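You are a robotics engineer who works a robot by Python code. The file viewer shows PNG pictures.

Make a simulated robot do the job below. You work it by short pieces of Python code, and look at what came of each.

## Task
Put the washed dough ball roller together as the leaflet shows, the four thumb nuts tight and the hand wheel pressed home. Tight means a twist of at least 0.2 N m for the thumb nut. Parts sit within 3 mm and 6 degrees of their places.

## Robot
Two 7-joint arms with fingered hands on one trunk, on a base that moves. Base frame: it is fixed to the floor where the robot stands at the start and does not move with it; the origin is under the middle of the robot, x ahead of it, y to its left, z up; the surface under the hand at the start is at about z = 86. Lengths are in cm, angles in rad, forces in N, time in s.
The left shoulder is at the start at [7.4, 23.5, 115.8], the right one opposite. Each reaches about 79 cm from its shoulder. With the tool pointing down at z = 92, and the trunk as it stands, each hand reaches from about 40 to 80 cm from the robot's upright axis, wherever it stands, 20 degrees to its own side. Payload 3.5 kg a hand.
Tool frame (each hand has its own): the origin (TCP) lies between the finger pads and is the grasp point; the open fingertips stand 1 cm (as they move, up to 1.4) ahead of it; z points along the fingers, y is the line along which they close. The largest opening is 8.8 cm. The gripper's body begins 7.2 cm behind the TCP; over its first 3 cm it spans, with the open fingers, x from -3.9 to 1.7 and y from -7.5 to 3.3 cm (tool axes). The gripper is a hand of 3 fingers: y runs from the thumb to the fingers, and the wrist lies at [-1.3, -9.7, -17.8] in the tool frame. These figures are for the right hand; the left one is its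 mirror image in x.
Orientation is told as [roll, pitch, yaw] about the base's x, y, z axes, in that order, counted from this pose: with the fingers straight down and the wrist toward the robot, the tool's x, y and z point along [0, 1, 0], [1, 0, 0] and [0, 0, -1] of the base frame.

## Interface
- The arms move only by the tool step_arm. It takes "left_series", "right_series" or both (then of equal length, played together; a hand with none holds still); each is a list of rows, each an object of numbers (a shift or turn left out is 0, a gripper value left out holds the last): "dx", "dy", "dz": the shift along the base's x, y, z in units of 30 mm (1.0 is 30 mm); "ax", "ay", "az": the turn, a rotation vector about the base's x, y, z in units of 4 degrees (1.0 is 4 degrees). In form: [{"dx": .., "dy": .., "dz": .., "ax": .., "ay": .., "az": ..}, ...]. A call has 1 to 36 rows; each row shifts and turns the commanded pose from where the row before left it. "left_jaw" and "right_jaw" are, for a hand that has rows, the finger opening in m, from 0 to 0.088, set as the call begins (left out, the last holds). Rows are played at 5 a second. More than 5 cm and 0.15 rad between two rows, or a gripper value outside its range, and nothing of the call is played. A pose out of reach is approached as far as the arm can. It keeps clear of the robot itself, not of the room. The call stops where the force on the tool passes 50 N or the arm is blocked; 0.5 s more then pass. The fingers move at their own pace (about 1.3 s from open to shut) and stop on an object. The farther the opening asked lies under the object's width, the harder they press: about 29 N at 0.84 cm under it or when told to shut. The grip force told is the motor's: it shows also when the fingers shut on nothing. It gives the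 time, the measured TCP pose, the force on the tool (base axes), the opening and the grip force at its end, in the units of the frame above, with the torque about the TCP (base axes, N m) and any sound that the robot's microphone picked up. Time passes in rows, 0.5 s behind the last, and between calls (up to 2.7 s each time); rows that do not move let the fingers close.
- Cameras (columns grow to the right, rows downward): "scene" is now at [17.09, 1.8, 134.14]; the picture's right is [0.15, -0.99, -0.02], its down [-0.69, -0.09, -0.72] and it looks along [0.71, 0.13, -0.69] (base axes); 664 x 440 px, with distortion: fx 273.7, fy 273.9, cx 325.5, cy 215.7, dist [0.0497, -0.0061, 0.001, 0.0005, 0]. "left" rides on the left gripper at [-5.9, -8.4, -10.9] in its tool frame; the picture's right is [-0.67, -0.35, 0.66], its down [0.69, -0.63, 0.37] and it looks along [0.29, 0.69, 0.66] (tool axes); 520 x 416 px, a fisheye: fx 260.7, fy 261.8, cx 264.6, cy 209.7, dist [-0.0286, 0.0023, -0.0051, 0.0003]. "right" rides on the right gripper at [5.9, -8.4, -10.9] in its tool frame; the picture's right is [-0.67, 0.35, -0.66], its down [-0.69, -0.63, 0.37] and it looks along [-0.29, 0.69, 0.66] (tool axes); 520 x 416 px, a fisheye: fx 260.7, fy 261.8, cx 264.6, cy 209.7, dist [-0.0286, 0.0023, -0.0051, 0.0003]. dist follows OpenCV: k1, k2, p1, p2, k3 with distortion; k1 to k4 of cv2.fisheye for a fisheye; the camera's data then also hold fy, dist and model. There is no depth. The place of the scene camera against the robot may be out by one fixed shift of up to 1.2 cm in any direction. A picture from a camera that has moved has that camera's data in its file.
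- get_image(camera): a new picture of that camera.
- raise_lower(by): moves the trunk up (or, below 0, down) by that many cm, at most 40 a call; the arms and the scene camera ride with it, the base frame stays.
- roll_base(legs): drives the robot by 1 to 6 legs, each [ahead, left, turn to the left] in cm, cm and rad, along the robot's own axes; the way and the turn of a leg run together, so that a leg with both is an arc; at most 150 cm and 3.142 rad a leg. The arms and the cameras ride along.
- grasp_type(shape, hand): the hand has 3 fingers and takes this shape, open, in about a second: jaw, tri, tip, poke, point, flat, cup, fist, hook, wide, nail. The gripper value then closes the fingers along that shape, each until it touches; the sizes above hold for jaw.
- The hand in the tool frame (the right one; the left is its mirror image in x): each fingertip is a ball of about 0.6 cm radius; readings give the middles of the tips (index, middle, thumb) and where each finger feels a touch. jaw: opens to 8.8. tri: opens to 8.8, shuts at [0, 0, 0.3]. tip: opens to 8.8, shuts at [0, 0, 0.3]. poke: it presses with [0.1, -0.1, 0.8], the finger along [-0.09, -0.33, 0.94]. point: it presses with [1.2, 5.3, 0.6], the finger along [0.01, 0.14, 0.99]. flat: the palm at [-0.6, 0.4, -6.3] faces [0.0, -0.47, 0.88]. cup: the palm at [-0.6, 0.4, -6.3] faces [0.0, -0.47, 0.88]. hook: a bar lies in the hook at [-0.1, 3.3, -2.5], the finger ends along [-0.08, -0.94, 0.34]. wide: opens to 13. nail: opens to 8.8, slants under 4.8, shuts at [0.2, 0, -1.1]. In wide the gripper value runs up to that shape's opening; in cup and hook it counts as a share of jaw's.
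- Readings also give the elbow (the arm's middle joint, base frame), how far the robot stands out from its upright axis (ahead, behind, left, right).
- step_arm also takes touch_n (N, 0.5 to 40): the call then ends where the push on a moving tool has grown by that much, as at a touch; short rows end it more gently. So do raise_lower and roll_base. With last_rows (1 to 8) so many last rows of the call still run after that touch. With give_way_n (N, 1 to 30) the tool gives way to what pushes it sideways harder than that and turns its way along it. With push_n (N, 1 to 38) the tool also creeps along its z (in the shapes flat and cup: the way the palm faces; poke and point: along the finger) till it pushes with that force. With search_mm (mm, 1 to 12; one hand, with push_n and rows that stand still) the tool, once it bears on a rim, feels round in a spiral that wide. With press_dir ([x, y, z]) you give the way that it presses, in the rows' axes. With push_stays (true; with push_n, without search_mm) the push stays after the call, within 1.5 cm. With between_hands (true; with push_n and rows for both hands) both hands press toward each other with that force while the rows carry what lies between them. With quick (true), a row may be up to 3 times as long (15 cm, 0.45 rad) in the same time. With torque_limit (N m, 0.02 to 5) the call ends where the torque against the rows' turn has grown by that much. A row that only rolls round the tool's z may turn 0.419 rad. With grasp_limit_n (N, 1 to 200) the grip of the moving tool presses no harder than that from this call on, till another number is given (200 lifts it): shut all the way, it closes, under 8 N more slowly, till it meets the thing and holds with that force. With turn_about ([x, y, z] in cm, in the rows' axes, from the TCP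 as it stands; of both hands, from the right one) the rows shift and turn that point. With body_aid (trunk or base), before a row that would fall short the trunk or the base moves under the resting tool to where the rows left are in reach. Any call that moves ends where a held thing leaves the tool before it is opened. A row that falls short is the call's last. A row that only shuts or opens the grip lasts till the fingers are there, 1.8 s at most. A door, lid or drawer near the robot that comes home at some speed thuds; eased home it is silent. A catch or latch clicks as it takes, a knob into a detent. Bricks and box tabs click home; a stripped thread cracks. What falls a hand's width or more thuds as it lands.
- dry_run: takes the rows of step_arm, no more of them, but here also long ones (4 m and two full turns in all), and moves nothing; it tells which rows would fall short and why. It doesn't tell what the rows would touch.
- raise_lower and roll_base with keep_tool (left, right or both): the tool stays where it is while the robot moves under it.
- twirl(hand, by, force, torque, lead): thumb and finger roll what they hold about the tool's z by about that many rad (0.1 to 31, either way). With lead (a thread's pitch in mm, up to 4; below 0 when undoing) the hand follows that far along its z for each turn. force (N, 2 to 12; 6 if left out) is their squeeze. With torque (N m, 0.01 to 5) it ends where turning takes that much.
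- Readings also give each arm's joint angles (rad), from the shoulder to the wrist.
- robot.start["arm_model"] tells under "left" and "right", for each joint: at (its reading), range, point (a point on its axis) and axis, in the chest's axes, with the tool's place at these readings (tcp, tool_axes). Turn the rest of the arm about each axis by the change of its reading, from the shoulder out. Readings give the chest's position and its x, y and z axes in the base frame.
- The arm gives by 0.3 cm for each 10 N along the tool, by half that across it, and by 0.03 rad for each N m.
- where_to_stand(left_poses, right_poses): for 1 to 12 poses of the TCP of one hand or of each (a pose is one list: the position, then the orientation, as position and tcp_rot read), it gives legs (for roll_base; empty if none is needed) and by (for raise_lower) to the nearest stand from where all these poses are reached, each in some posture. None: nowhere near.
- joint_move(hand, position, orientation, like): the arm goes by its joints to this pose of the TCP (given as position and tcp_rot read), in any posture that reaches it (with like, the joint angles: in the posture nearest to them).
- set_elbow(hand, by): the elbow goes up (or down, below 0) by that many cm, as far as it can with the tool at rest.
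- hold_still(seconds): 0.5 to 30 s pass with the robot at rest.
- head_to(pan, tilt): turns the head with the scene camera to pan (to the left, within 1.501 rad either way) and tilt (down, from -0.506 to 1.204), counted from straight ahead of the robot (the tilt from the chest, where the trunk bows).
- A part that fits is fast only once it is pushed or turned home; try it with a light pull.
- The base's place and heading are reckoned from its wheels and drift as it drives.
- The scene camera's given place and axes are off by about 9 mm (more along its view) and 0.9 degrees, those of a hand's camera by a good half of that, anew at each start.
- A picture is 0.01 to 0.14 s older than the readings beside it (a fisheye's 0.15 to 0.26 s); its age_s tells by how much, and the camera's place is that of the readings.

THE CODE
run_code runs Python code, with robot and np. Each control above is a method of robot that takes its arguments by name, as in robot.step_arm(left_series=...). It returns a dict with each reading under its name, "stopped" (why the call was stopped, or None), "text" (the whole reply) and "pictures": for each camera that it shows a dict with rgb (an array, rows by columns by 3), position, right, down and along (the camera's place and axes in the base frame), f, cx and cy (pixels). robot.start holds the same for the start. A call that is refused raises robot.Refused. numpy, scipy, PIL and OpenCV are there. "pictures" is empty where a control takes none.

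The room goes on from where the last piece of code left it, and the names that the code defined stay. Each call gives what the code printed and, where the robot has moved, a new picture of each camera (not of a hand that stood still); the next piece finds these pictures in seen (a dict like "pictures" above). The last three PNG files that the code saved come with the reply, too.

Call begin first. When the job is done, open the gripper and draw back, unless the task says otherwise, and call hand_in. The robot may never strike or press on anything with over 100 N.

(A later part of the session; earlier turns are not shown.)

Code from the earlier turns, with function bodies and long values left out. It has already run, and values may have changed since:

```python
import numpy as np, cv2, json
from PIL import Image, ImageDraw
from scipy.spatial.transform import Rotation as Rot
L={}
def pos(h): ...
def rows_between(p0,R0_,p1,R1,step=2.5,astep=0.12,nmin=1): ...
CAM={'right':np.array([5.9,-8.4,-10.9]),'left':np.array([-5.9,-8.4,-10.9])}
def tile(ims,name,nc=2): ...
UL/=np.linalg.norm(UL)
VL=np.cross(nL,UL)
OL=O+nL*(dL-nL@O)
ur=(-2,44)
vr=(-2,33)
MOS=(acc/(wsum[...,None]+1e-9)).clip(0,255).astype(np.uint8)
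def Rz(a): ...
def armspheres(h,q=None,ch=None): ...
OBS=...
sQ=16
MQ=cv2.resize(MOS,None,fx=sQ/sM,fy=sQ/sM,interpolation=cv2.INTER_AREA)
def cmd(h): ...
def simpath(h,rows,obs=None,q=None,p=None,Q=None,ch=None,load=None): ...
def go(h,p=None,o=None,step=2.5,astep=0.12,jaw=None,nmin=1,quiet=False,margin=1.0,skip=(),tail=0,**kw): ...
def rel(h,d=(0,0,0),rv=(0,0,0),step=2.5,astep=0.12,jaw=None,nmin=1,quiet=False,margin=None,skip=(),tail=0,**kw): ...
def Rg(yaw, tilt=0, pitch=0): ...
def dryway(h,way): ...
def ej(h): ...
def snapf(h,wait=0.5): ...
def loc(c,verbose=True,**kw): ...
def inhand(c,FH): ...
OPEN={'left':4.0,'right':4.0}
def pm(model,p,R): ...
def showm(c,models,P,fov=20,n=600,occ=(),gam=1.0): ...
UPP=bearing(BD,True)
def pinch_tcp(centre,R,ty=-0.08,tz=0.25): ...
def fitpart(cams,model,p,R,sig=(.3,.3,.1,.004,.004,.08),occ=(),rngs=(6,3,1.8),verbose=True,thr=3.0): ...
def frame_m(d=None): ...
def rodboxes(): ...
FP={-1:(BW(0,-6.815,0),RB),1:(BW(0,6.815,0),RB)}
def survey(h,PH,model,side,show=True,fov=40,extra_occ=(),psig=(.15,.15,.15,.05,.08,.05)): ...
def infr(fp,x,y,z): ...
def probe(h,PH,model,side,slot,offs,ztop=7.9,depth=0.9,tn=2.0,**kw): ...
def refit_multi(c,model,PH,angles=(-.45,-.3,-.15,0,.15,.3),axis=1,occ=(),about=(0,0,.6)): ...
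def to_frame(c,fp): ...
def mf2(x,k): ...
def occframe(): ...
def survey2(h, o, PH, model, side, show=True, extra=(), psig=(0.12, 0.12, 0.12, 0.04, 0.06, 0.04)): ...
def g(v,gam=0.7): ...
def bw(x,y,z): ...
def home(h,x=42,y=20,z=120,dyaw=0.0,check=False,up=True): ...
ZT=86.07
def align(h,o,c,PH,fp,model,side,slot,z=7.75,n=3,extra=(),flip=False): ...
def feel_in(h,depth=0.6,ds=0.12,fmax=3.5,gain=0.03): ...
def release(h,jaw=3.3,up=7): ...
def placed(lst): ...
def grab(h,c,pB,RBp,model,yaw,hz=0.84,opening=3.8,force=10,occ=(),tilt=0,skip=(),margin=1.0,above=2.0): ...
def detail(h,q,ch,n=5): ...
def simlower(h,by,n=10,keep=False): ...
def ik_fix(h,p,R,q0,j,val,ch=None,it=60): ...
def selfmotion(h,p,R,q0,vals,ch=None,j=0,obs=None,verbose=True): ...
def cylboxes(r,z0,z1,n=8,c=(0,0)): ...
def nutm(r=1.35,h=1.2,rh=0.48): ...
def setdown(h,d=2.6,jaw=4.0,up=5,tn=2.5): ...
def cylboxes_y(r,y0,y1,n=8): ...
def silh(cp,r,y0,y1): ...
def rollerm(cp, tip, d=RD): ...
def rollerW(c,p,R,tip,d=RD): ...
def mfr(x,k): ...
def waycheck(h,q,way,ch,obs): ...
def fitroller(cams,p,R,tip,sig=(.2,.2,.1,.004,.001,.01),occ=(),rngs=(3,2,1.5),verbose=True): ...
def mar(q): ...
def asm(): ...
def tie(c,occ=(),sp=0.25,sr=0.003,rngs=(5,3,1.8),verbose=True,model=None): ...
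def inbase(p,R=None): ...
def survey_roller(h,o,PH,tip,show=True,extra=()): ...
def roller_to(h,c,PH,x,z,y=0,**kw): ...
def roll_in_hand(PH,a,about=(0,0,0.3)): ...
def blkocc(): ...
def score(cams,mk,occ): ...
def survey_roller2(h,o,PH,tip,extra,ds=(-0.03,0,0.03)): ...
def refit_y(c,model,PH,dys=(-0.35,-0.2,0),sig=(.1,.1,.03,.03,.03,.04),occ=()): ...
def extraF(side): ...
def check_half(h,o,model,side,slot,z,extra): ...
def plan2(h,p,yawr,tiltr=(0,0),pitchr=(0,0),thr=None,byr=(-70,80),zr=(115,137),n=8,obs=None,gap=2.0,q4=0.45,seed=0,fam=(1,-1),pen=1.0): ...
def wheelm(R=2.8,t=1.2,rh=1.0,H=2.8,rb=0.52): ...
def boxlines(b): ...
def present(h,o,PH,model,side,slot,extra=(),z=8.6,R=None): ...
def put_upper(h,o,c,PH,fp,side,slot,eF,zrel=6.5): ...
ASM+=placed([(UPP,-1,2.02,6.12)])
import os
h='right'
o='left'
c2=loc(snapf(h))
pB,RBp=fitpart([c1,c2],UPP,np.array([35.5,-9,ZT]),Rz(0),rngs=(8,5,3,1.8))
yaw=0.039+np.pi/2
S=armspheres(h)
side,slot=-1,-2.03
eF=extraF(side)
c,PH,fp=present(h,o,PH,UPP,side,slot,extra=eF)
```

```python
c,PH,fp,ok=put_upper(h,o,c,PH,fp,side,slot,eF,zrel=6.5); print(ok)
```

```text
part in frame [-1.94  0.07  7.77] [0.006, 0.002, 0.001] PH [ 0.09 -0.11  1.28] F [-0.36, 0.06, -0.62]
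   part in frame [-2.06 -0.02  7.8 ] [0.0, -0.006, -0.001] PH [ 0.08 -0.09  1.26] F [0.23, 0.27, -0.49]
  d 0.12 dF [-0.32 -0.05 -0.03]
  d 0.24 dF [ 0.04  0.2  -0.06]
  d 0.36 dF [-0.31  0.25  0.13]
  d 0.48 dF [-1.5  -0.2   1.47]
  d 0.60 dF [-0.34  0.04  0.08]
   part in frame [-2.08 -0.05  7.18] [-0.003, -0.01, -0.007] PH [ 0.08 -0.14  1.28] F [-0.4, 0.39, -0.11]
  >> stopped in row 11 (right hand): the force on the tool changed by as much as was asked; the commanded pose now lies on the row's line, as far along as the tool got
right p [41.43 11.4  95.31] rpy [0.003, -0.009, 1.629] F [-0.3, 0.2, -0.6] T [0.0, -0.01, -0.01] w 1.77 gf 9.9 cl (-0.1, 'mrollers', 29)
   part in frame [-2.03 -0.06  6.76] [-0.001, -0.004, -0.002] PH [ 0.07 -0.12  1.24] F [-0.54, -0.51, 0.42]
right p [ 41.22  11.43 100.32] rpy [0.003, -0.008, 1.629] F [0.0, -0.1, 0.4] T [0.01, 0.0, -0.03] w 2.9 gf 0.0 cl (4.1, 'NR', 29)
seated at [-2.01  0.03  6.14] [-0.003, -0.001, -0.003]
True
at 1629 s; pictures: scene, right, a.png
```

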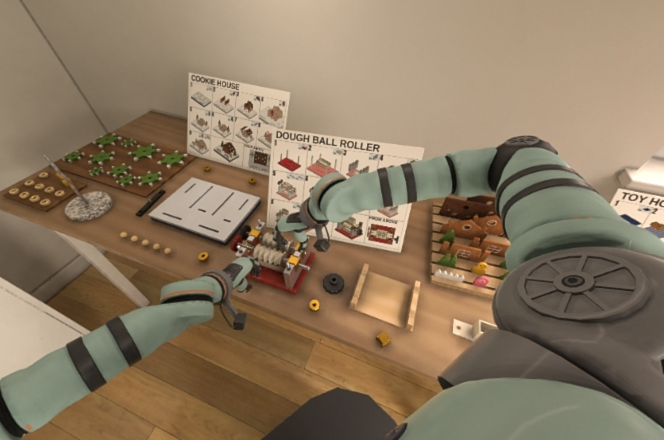

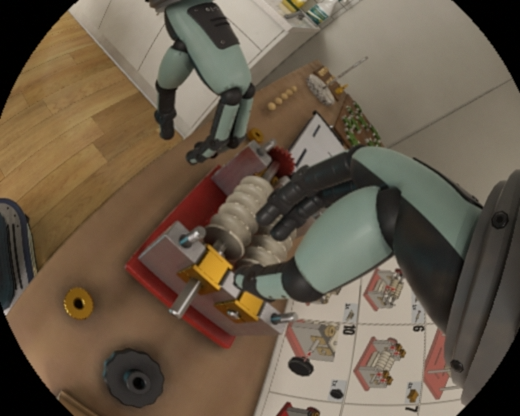

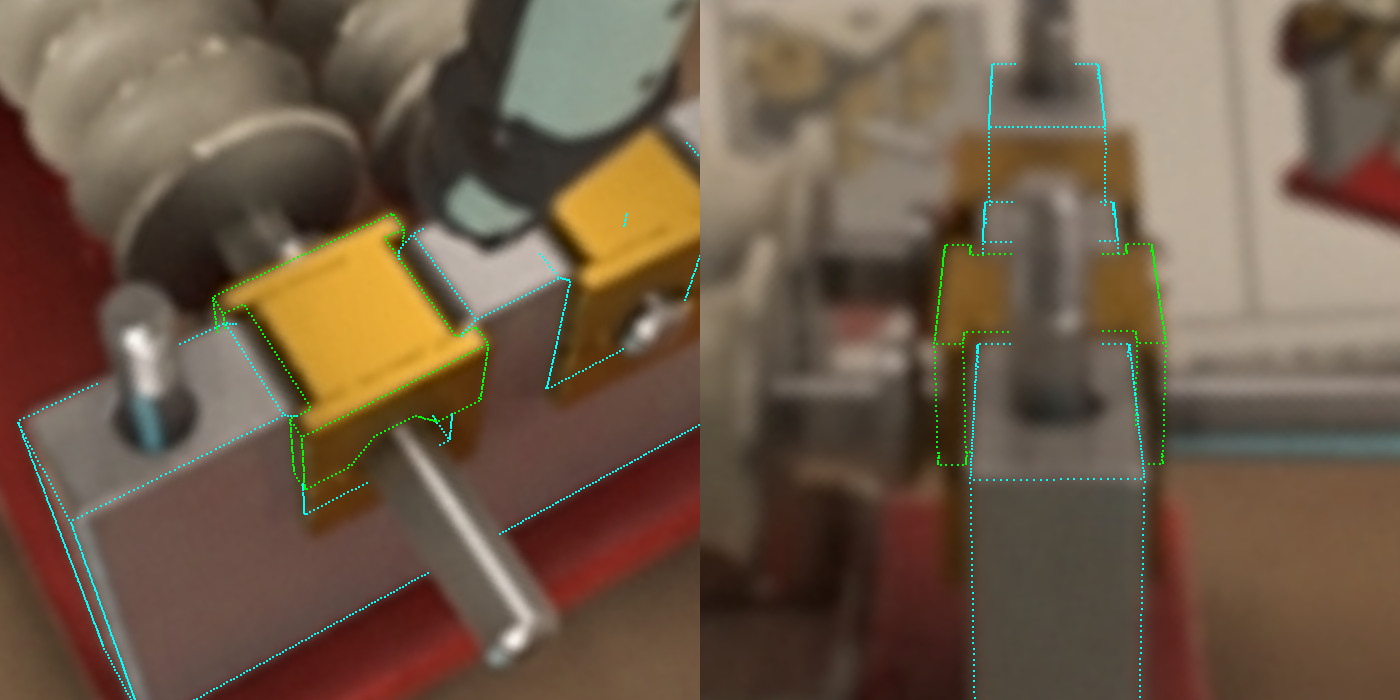

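```python
ASM+=placed([(UPP,side,slot,6.12)])
rel(h,(0,0,4),quiet=True)
print(dryway(h,[((38,-6,101),Rg(1.4)),((35,-14.1,96),Rg(0.95)),((35,-14.1,87.3),Rg(0.95)),((35,-14.1,94),Rg(0.95)),((38,-4,101),Rg(1.4)),((41,10,105),Rg(1.6)),(infr(FP[1],-2.03,0,16),Rg(1.6)),(infr(FP[1],-2.03,0,8.1),Rg(1.6))]))
print(OBS['gears'],OBS['mrollers'])
```

```text
21 ['right hand would fall short: row 4, 5, 6 (row 4: joint 4 at its end (1 is at the shoulder); short by 0.9 cm and 0.052 rad; another posture of the arm reaches the last pose; with body_aid the robot looks for a place from which the rows are in reach)']
   [ 38  -6 101] (6.4, 'NR', 29) err 0.001 q [-0.22  1.3  -0.33  2.48  0.89 -1.07  0.93]
   [ 35.  -14.1  96. ] (6.3, 'post2', 30) err 0.096 q [-0.76  0.38  0.    2.48  0.62 -1.22  0.5 ]
   [ 35.  -14.1  87.3] (1.7, 'rfloor', 29) err 0.0 q [-0.72  0.31 -0.09  2.19  0.41 -0.94  0.38]
   [ 35.  -14.1  94. ] (2.8, 'rfloor', 29) err 0.0 q [-0.75  0.34 -0.03  2.43  0.53 -1.19  0.48]
   [ 38  -4 101] (6.4, 'post1', 29) err 0.0 q [-0.26  0.63 -0.04  2.39  1.1  -1.56  0.49]
   [ 41  10 105] (6.8, 'NR', 29) err 0.0 q [ 0.29  0.61 -0.2   2.01  1.3  -1.7   0.47]
   [ 40.73  24.87 103.4 ] (6.4, 'NL', 29) err 0.0 q [ 0.67  0.37 -0.33  1.44  1.1  -1.51  0.32]
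   [40.73 24.87 95.5 ] (-0.4, 'gears', 29) err 0.0 q [ 0.61  0.32 -0.37  1.26  0.98 -1.26  0.14]
[array([ 0.91,  1.25, -1.17,  2.03,  1.24, -0.86,  0.75]), array([-0.22,  1.3 , -0.33,  2.48,  0.89, -1.07,  0.93]), array([-0.76,  0.38,  0.  ,  2.48,  0.62, -1.22,  0.5 ]), array([-0.72,  0.31, -0.09,  2.19,  0.41, -0.94,  0.38]), array([-0.75,  0.34, -0.03,  2.43,  0.53, -1.19,  0.48]), array([-0.26,  0.63, -0.04,  2.39,  1.1 , -1.56,  0.49]), array([ 0.29,  0.61, -0.2 ,  2.01,  1.3 , -1.7 ,  0.47]), array([ 0.67,  0.37, -0.33,  1.44,  1.1 , -1.51,  0.32]), array([ 0.61,  0.32, -0.37,  1.26,  0.98, -1.26,  0.14])]
(array([42.68, 28.16, 93.4 ]), array([[ 1.  , -0.02,  0.  ],
       [ 0.02,  1.  ,  0.  ],
       [ 0.  ,  0.  ,  1.  ]]), array([4.2 , 0.55, 2.2 ])) (array([42.93, 18.11, 93.4 ]), array([[ 1.  , -0.02,  0.  ],
       [ 0.02,  1.  ,  0.  ],
       [ 0.  ,  0.  ,  1.  ]]), array([4., 4., 2.]))
at 1630 s; pictures: scene, right
```

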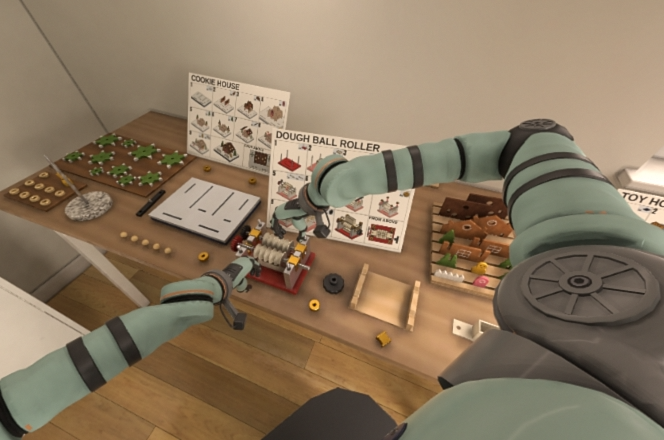

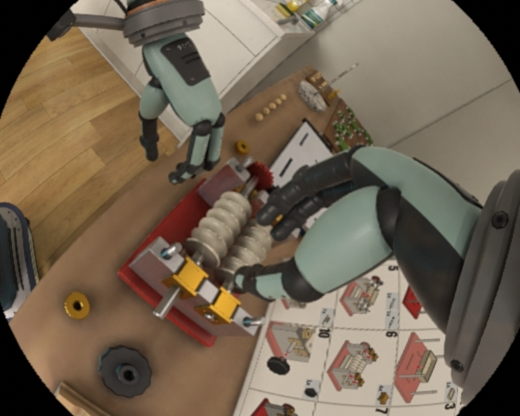

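```python
print({k:v for k,v in L.items() if 'trunk' in k})
way=[((38,-3,100),Rg(1.5)),((36,-9,95),Rg(1.3)),((35,-14.1,92.5),Rg(0.95)),((35,-14.1,87.3),Rg(0.95))]
dryway(h,way);
```

```text
{'trunk travel left (down, up)': [-40.3, 5.2]}
8 ['every row is in reach']
   [ 38  -3 100] (5.8, 'NR', 29) err 0.0 q [ 0.45  1.52 -1.09  2.42  0.66 -0.81  1.19]
   [36 -9 95] (5.1, 'post1', 29) err 0.0 q [ 0.1   1.47 -1.04  2.46  0.24 -0.95  1.56]
   [ 35.  -14.1  92.5] (4.7, 'post1', 29) err 0.0 q [-0.18  1.36 -0.98  2.48  0.07 -1.25  1.94]
   [ 35.  -14.1  87.3] (1.7, 'rfloor', 29) err 0.0 q [-0.17  1.24 -1.04  2.29 -0.05 -1.16  1.92]
at 1630 s; pictures: scene
```

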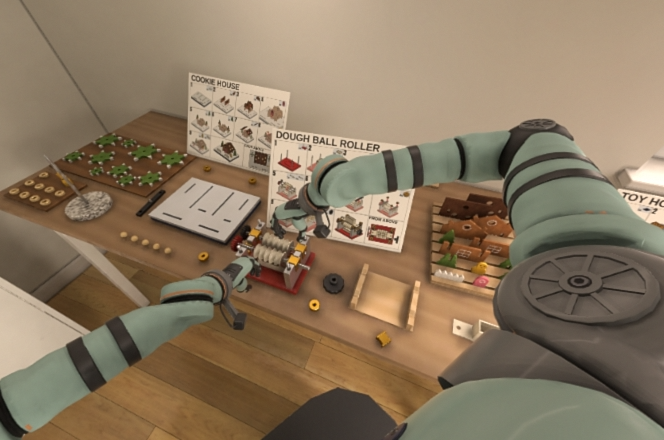

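```python
OPEN[h]=3.8
go(h,*way[0],jaw=3.8,quiet=True); go(h,(36,-9,94.5),Rg(1.3)); c1=loc(snapf(h)); ej(h)
go(h,(35,-14.1,90.8),Rg(0.95),step=1.5); c2=loc(snapf(h)); ej(h)
pB,RBp=fitpart([c1,c2],UPP,np.array([35,-14.1,ZT]),Rz(0.95-np.pi/2),rngs=(8,5,3,1.8))
print(pB,Rot.from_matrix(RBp).as_rotvec())
tile([showm(c,[pm(UPP,pB,RBp)],pB,25,700,gam=.7) for c in (c1,c2)],'a.png')
```

```text
right p [35.95 -9.03 94.72] rpy [-0.001, -0.001, 1.296] F [1.1, -0.7, 0.7] T [0.0, -0.02, 0.01] w 3.66 gf 0.0 cl (4.7, 'post1', 29)
locate n 80 rms 0.10 dp [-0.11  0.02 -0.03] dr(deg) [-0.07 -0.07  0.05]
   q [0.089, 1.452, -1.042, 2.443, 0.23, -0.953, 1.555] elbow [ 47.23 -39.96 126.91]
right p [ 34.92 -14.07  90.93] rpy [0.001, 0.002, 0.953] F [-0.2, 0.5, -0.8] T [0.01, 0.0, 0.02] w 3.66 gf 0.1 cl (4.4, 'rfloor', 29)
locate n 154 rms 0.20 dp [-0.12  0.09 -0.03] dr(deg) [-0.09 -0.05  0.02]
   q [-0.197, 1.314, -0.97, 2.416, 0.038, -1.208, 1.901] elbow [ 43.52 -43.94 122.88]
mfit n 330 of 369 med|r| 0.49 x [0.053, -0.548, -0.131, 0.001, 0.0, -0.012]
[ 34.72 -14.58  85.94] [ 0.   -0.   -0.63]
at 1636 s; pictures: scene, right, a.png
```

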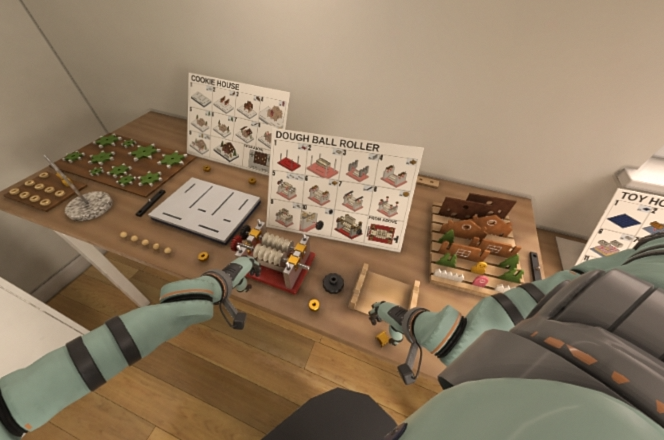

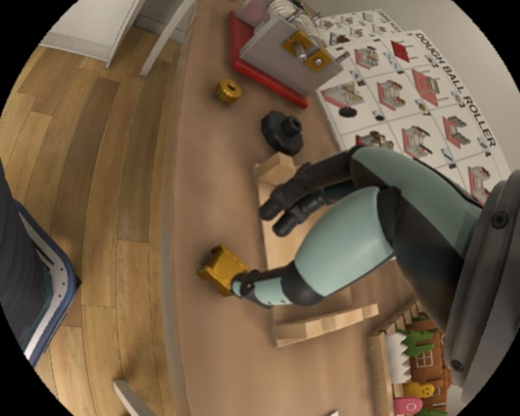

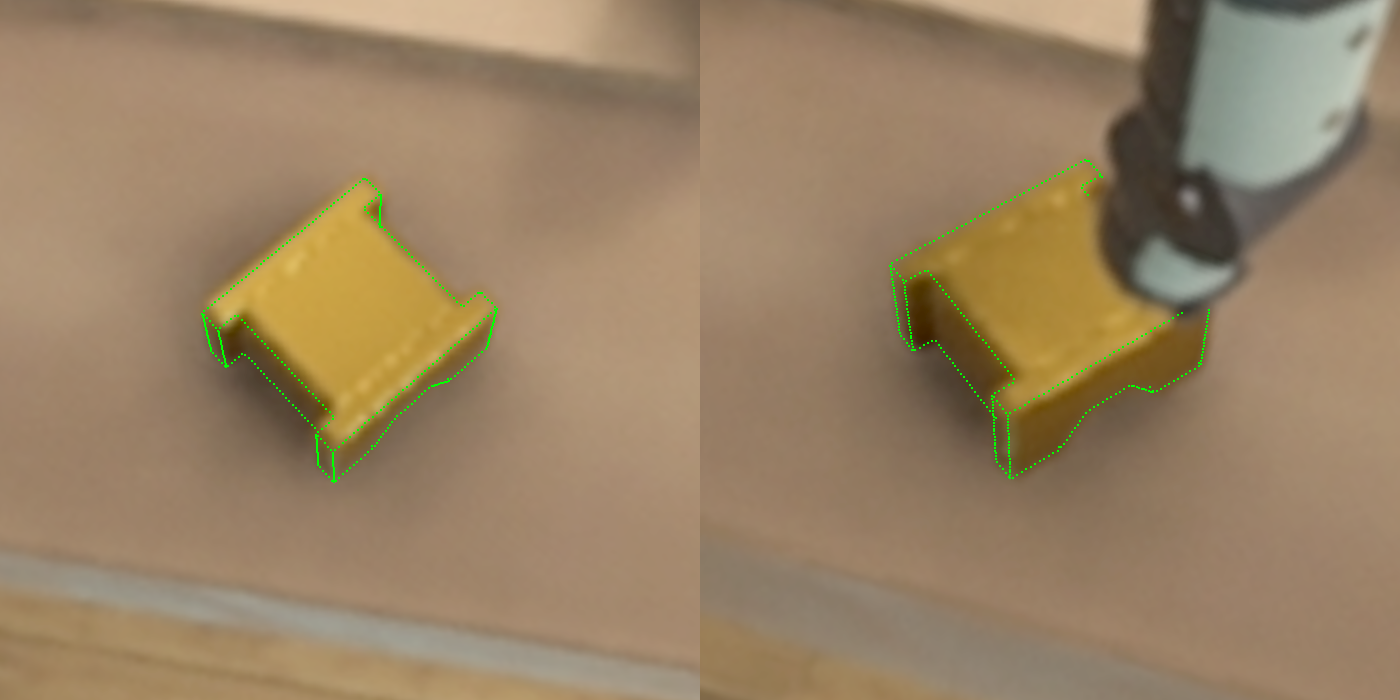

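```python
pB,RBp=fitpart([c2],UPP,np.r_[pB[:2],ZT],RBp,sig=(.3,.3,.02,.004,.004,.08),rngs=(4,3,1.8)); print(pB)
yaw=Rot.from_matrix(RBp).as_rotvec()[2]+np.pi/2
PH=grab(h,c2,pB,RBp,UPP,yaw=yaw,hz=1.03)
if PH is not None:
    rel(h,(0,0,4),step=0.8); c=snapf(h); PH=refit_y(c,UPP,PH)
    showm(c,[pm(UPP,*inhand(c,PH))],inhand(c,PH)[0],30,700,gam=.7).save('b.png')
```

```text
mfit n 155 of 163 med|r| 0.33 x [-0.024, -0.096, -0.0, 0.0, 0.0, -0.002]
[ 34.65 -14.64  86.07]
right p [ 35.07 -14.7   87.3 ] rpy [0.0, -0.002, 0.93] F [0.5, 0.1, -0.1] T [0.01, -0.02, 0.04] w 3.66 gf 0.1 cl (1.5, 'rfloor', 29)
right p [ 35.08 -14.7   87.31] rpy [-0.002, -0.002, 0.93] F [0.14, 0.09, 0.05] T [0.01, -0.06, -0.01] w 2.04 gf 10.5 cl (1.5, 'rfloor', 29)
   tips [[0.72, 1.56, 0.3], [-0.77, 1.66, 0.24], [0.04, -1.56, 0.27]] ['right_touch: [[0.74, 1.18, 0.37], [-0.71, 1.24, 0.3], [0.0, -1.08, 0.16]]']
mfit n 117 of 132 med|r| 0.39 x [0.011, 0.156, 0.002, -0.002, 0.001, -0.02]
PH [ 0.16 -0.02  1.21]
right p [ 34.79 -14.64  91.29] rpy [-0.002, -0.002, 0.93] F [-0.4, -0.6, -1.1] T [-0.01, 0.03, 0.02] w 2.04 gf 10.3 cl (4.8, 'rfloor', 29)
refit 6.24 [ 0.18 -0.05  1.2 ]
at 1643 s; pictures: scene, right, a.png, b.png
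```

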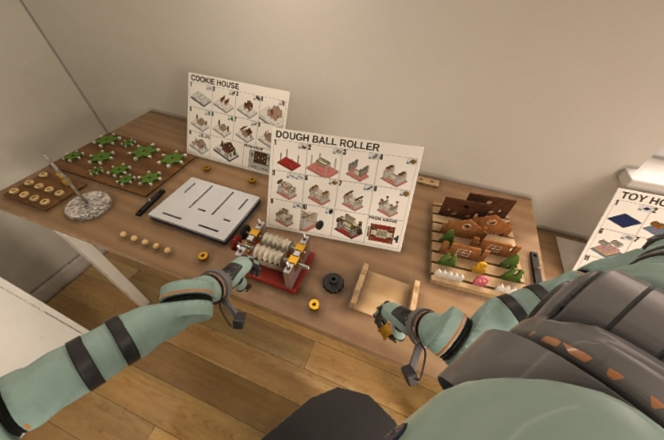

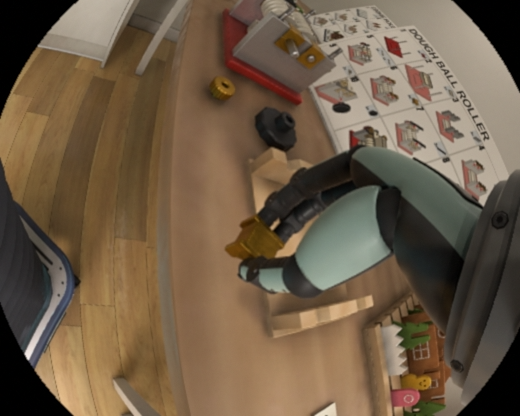

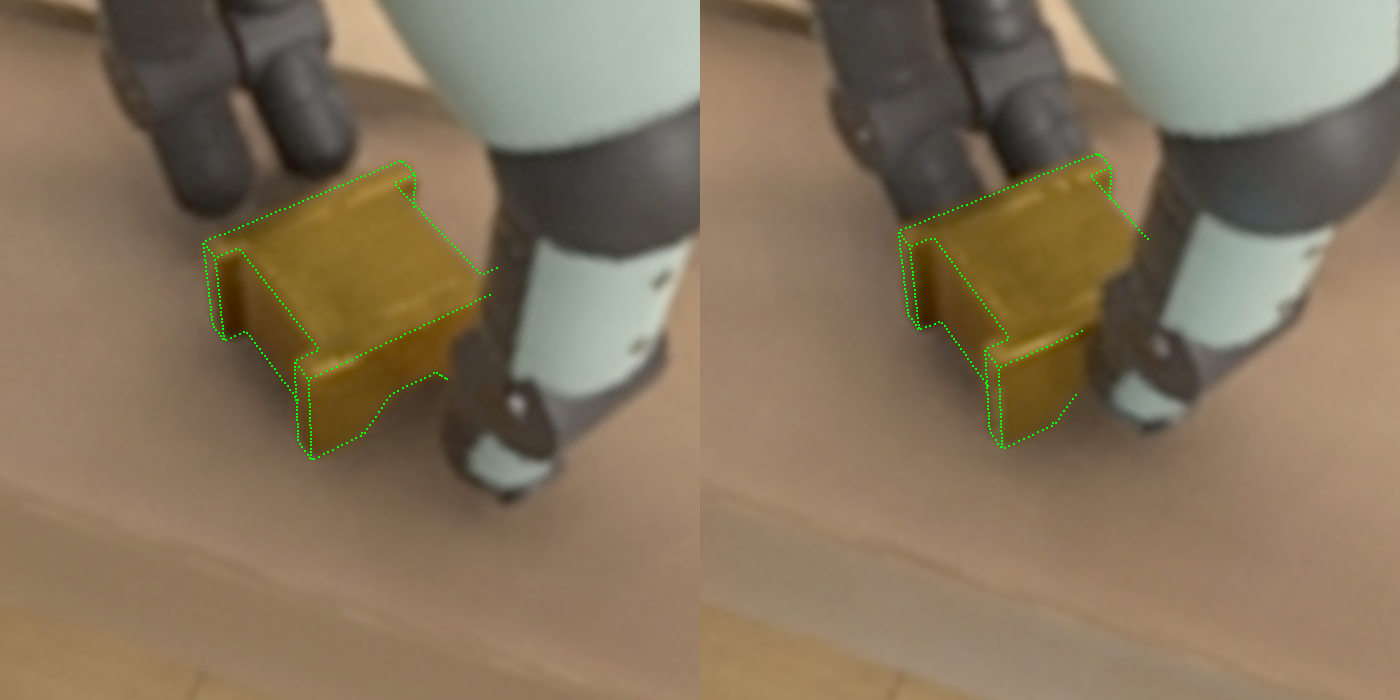

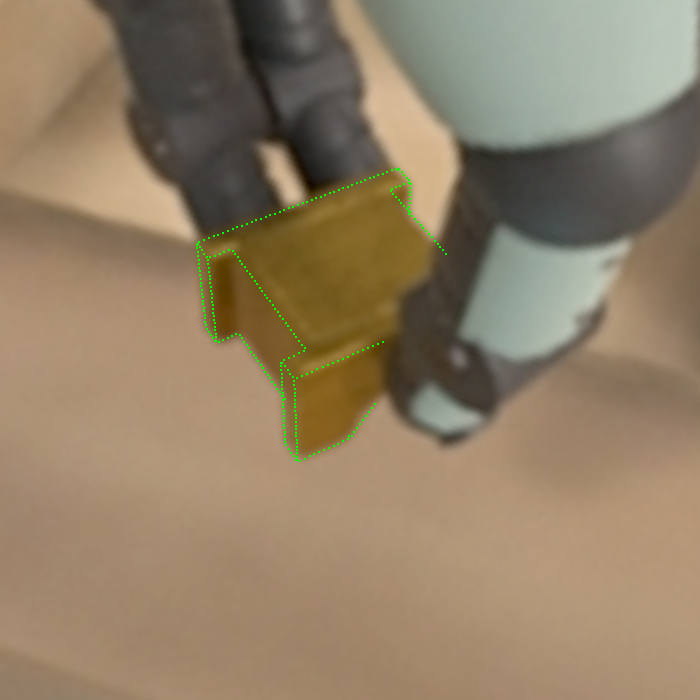

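```python
side,slot=1,-2.03; eF=extraF(side)
Ro=Rg(0.1,0,0.25); cp=infr(FP[side],-21,0,15.8); po=cp-Ro@CAM[o]; print(po)
go(o,pos(o)+[-3,0,3],Ro,quiet=True); go(o,po+[-3,0,3],Ro,quiet=True); go(o,po,Ro,step=1.5); ej(o)
go(h,(36,-9,94.5),Rg(1.3),quiet=True); go(h,(38,-3,100),Rg(1.5),quiet=True); go(h,(41,8,105),Rg(1.6),quiet=True)
c,PH,fp=present(h,o,PH,UPP,side,slot,extra=eF); ej(h)
```

```text
[31.96 31.36 94.72]
left p [31.95 31.33 94.7 ] rpy [0.001, -0.248, 0.101] F [0.3, 0.5, 0.0] T [0.02, 0.02, 0.02] w 1.93 gf 0.1 cl (4.5, 'gears', 29)
   q [1.318, 0.408, -1.834, 1.084, 1.107, -0.07, 0.604] elbow [ -5.08  26.99 126.51]
right p [41.08 25.04 97.21] rpy [-0.012, -0.01, 1.629] F [-0.2, -0.4, -0.6] T [0.01, -0.01, -0.02] w 1.77 gf 9.9 cl (1.4, 'gears', 29)
   part in frame [-1.94  0.    8.54] [-0.002, -0.007, -0.004] PH [ 0.12 -0.09  1.34] F [-0.12, 0.18, -1.02]
   q [1.009, 0.757, -1.222, 1.396, 1.262, -0.803, 0.524] elbow [ 46.95 -12.59 123.25]
at 1658 s; pictures: scene, right, left, a.png
```

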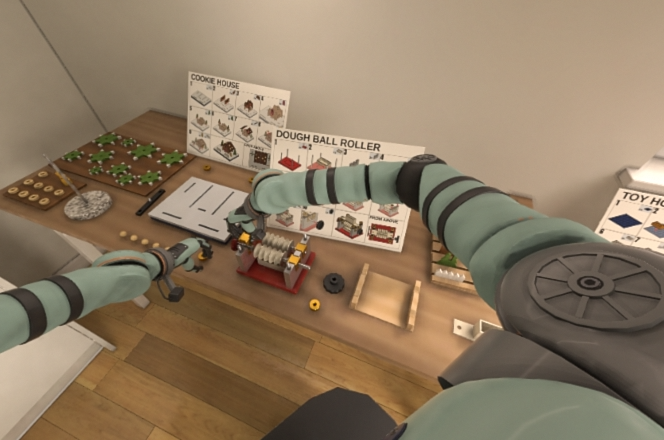

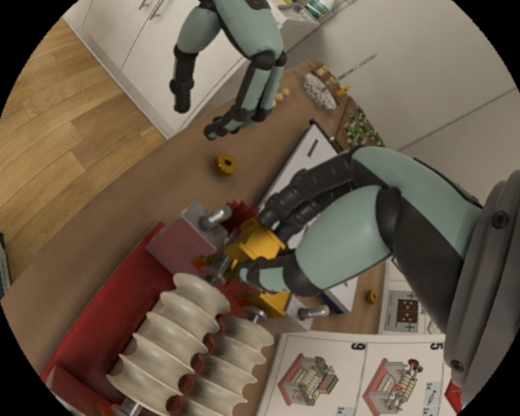

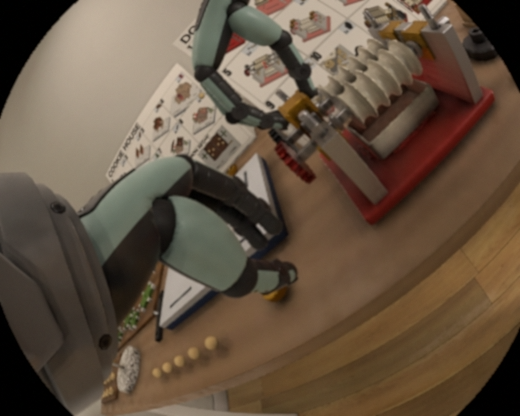

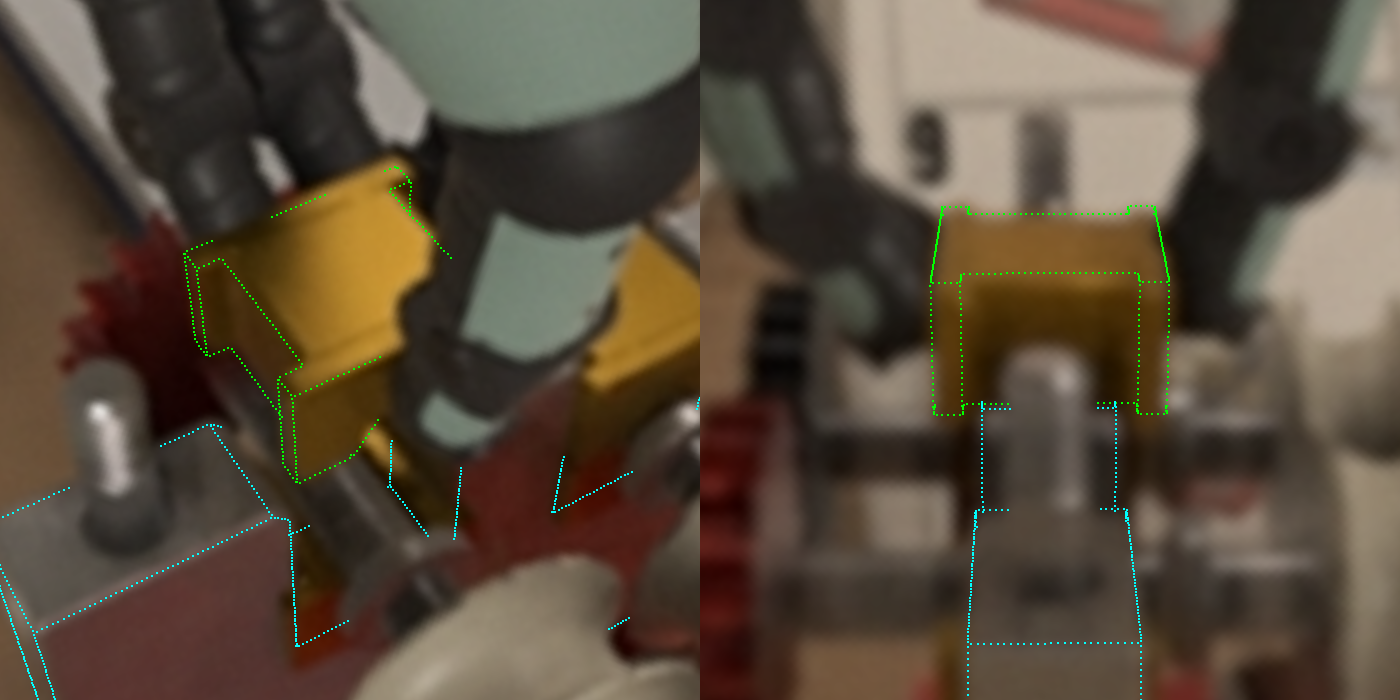

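```python
PH=refit_y(c,UPP,(np.array([0.18,-0.05,1.2]),PH[1]),dys=(-0.1,0,0.1))
c,PH,fp=survey2(h,o,PH,UPP,side,extra=eF,psig=(.06,.08,.06,.03,.04,.03))
c,PH,fp=align(h,o,c,PH,fp,UPP,side,slot,n=2,extra=eF)
```

```text
refit 5.25 [ 0.14 -0.12  1.2 ]
   part in frame [-1.92  0.01  8.62] [0.016, -0.038, -0.004] PH [ 0.1  -0.08  1.27] F [0.06, -0.01, -0.29]
   part in frame [-2.01 -0.05  7.71] [0.004, -0.008, -0.004] PH [ 0.11 -0.04  1.35] F [0.18, -0.09, -0.67]
at 1660 s; pictures: scene, right, a.png
```

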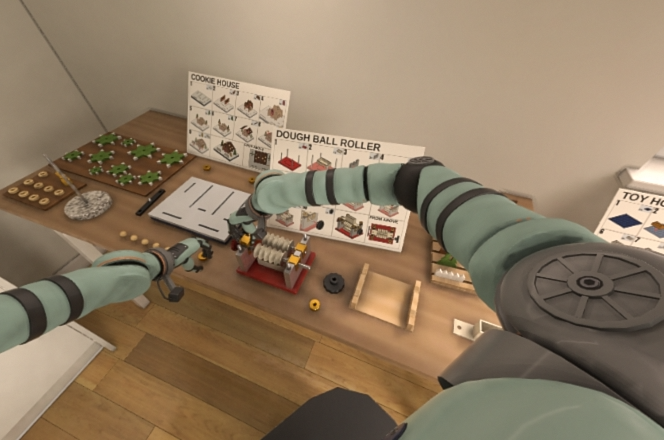

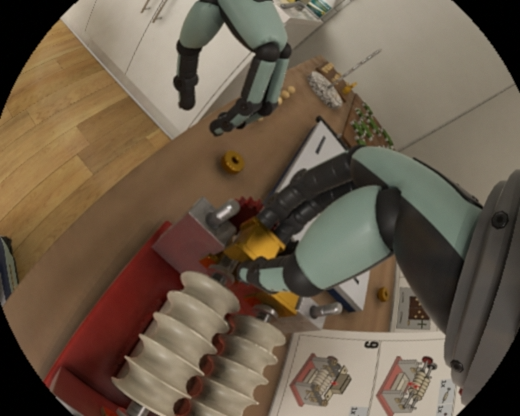

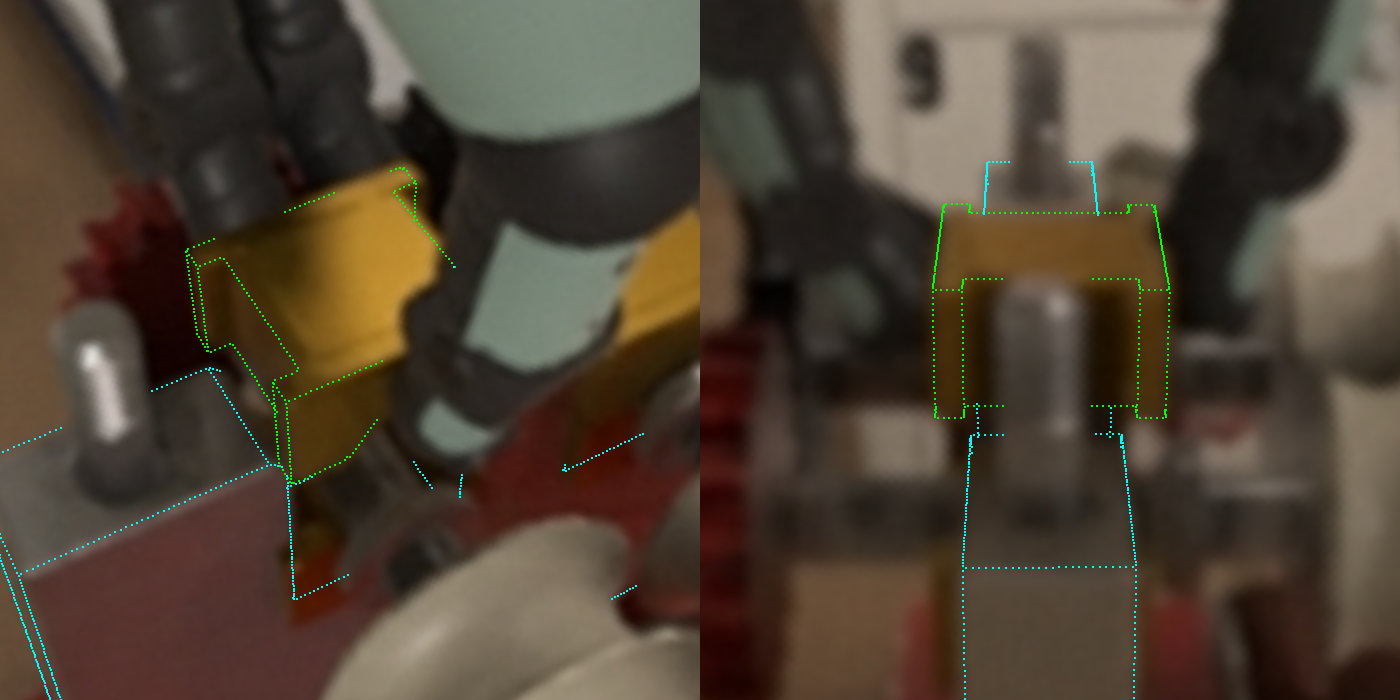

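```python
ok=feel_in(h); print(ok)
c,PH,fp=survey2(h,o,PH,UPP,side,extra=eF)
```

```text
d 0.12 dF [0.12 0.12 0.03]
  d 0.24 dF [ 0.13 -0.    0.07]
  d 0.36 dF [0.2  0.12 0.12]
  d 0.48 dF [-0.08  0.41  0.37]
  d 0.60 dF [-0.15  0.51  0.16]
True
   part in frame [-2.03 -0.01  7.09] [0.003, -0.008, -0.001] PH [0.11 0.02 1.38] F [-0.02, 0.33, -0.81]
at 1672 s; pictures: scene, right, a.png
```

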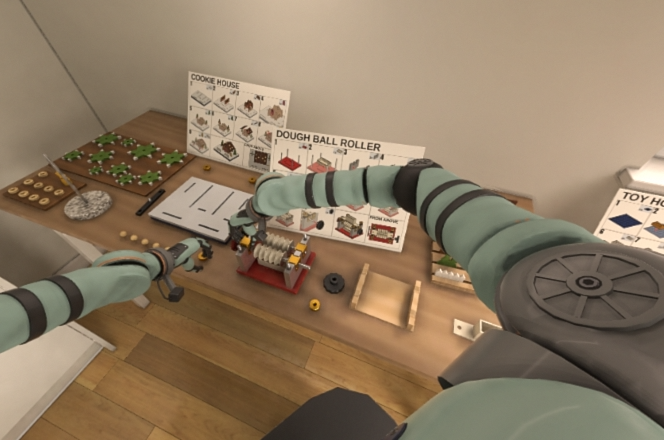

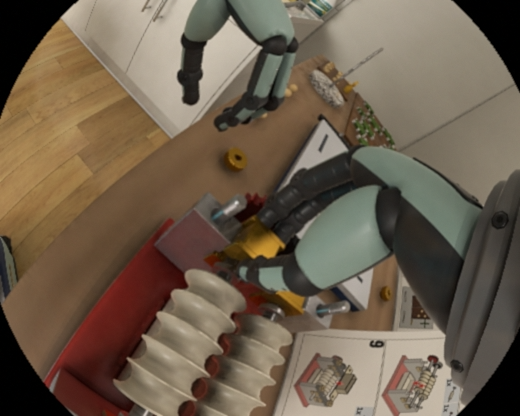

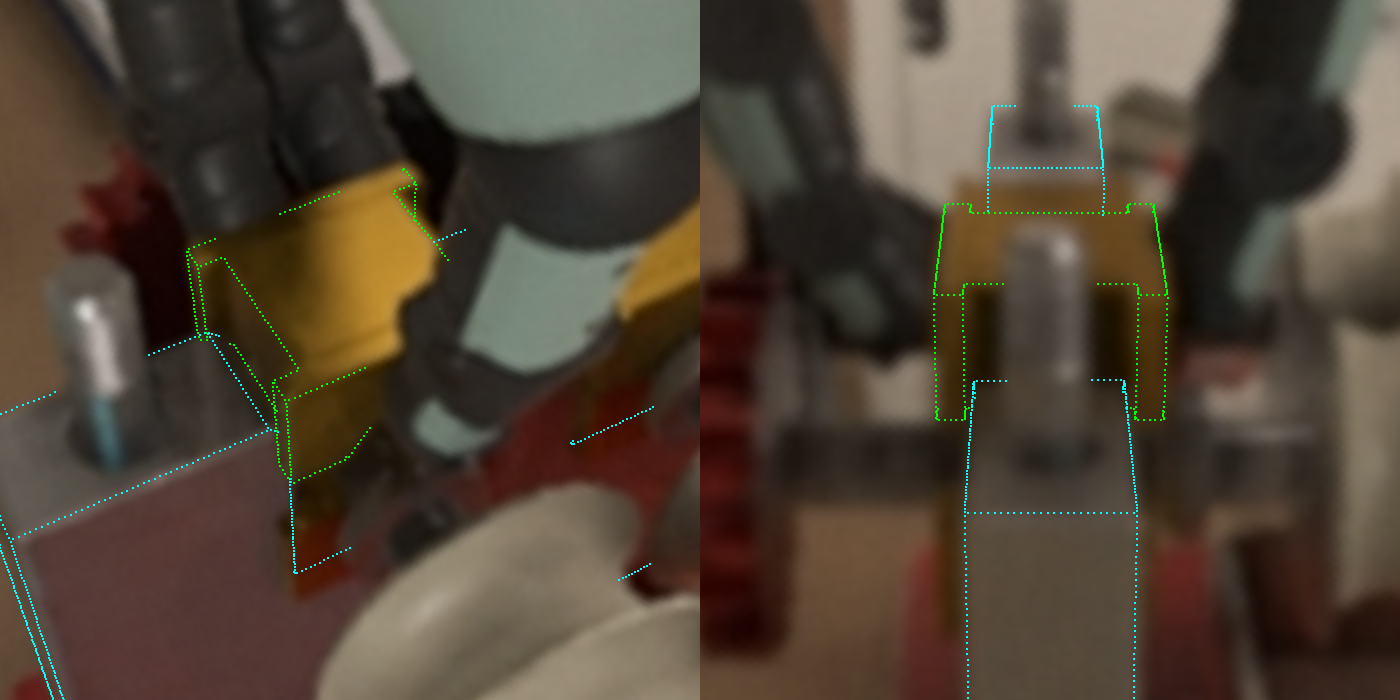

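```python
r=rel(h,(0,0,-0.35),step=0.06,touch_n=2.5)
c,PH,fp=survey2(h,o,PH,UPP,side,extra=eF)
if r['stopped']: rel(h,(0,0,0.12),quiet=True)
release(h,jaw=2.7,up=5); check_half(h,o,UPP,side,slot,6.08,eF)
```

```text
right p [41.12 24.94 95.45] rpy [0.028, 0.007, 1.627] F [0.1, -0.1, 0.3] T [0.02, -0.02, 0.02] w 1.88 gf 10.0 cl (-0.4, 'gears', 29)
   part in frame [-2.05  0.02  6.79] [-0.003, -0.011, 0.0] PH [0.15 0.02 1.33] F [-0.36, -0.09, -0.36]
right p [ 41.    24.83 100.52] rpy [0.028, 0.006, 1.628] F [-0.3, 0.8, 0.1] T [-0.03, 0.0, -0.02] w 2.66 gf 0.2 cl (4.2, 'NL', 29)
seated at [-2.   -0.    6.16] [0.003, 0.003, 0.004]
at 1678 s; pictures: scene, right, a.png
```

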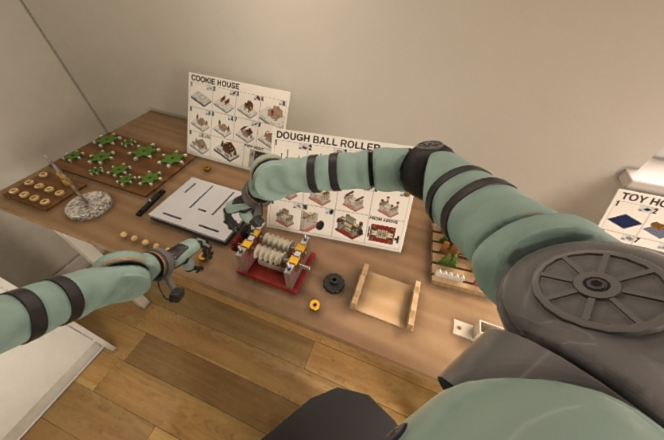

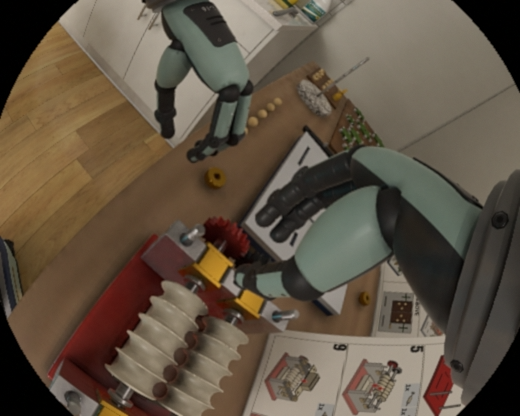

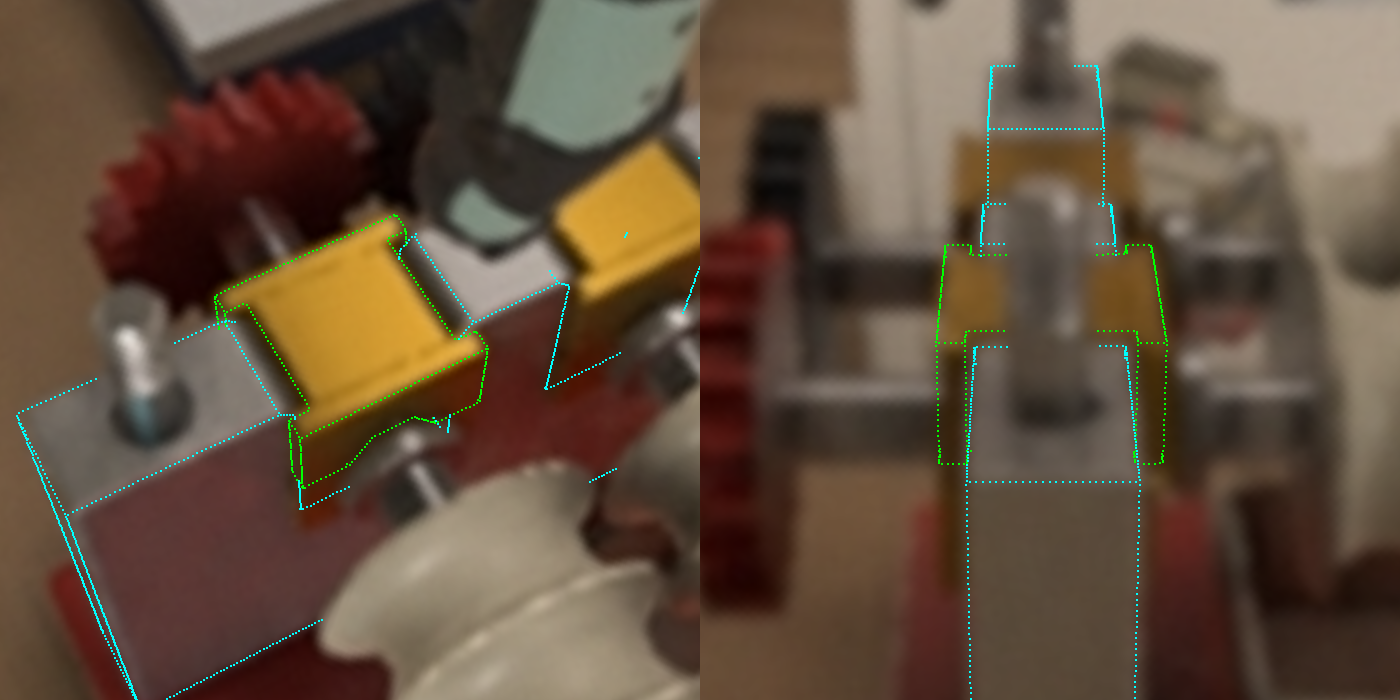

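```python
ASM+=placed([(UPP,side,slot,6.12)])
print([f for f in os.listdir('.') if f.endswith('png')])
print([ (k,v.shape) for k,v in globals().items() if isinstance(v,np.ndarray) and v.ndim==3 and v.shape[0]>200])
print(ur,vr,sQ,OL,UL,VL)
Image.fromarray(MQ).save('a.png')
```

```text
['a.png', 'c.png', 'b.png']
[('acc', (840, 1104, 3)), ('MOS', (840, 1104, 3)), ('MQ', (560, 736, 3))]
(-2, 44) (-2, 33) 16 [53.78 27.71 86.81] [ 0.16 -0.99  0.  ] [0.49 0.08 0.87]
at 1678 s; pictures: a.png
```

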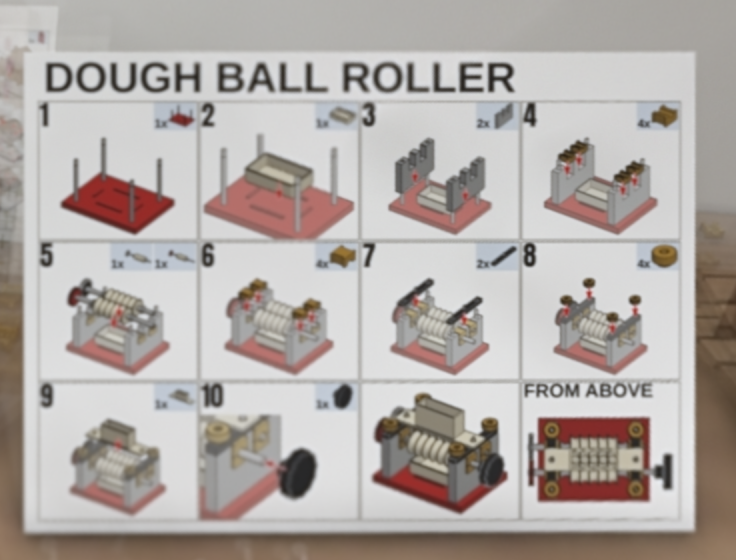

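```python
im=Image.fromarray(np.clip(MOS,0,255).astype(np.uint8))
im.crop((530,350,1030,580)).resize((1500,690),Image.BICUBIC).save('a.png')
im.crop((50,565,540,790)).resize((1470,675),Image.BICUBIC).save('b.png')
im.crop((530,565,1030,790)).resize((1500,675),Image.BICUBIC).save('c.png')
```

```text
at 1678 s; pictures: a.png, b.png, c.png
```

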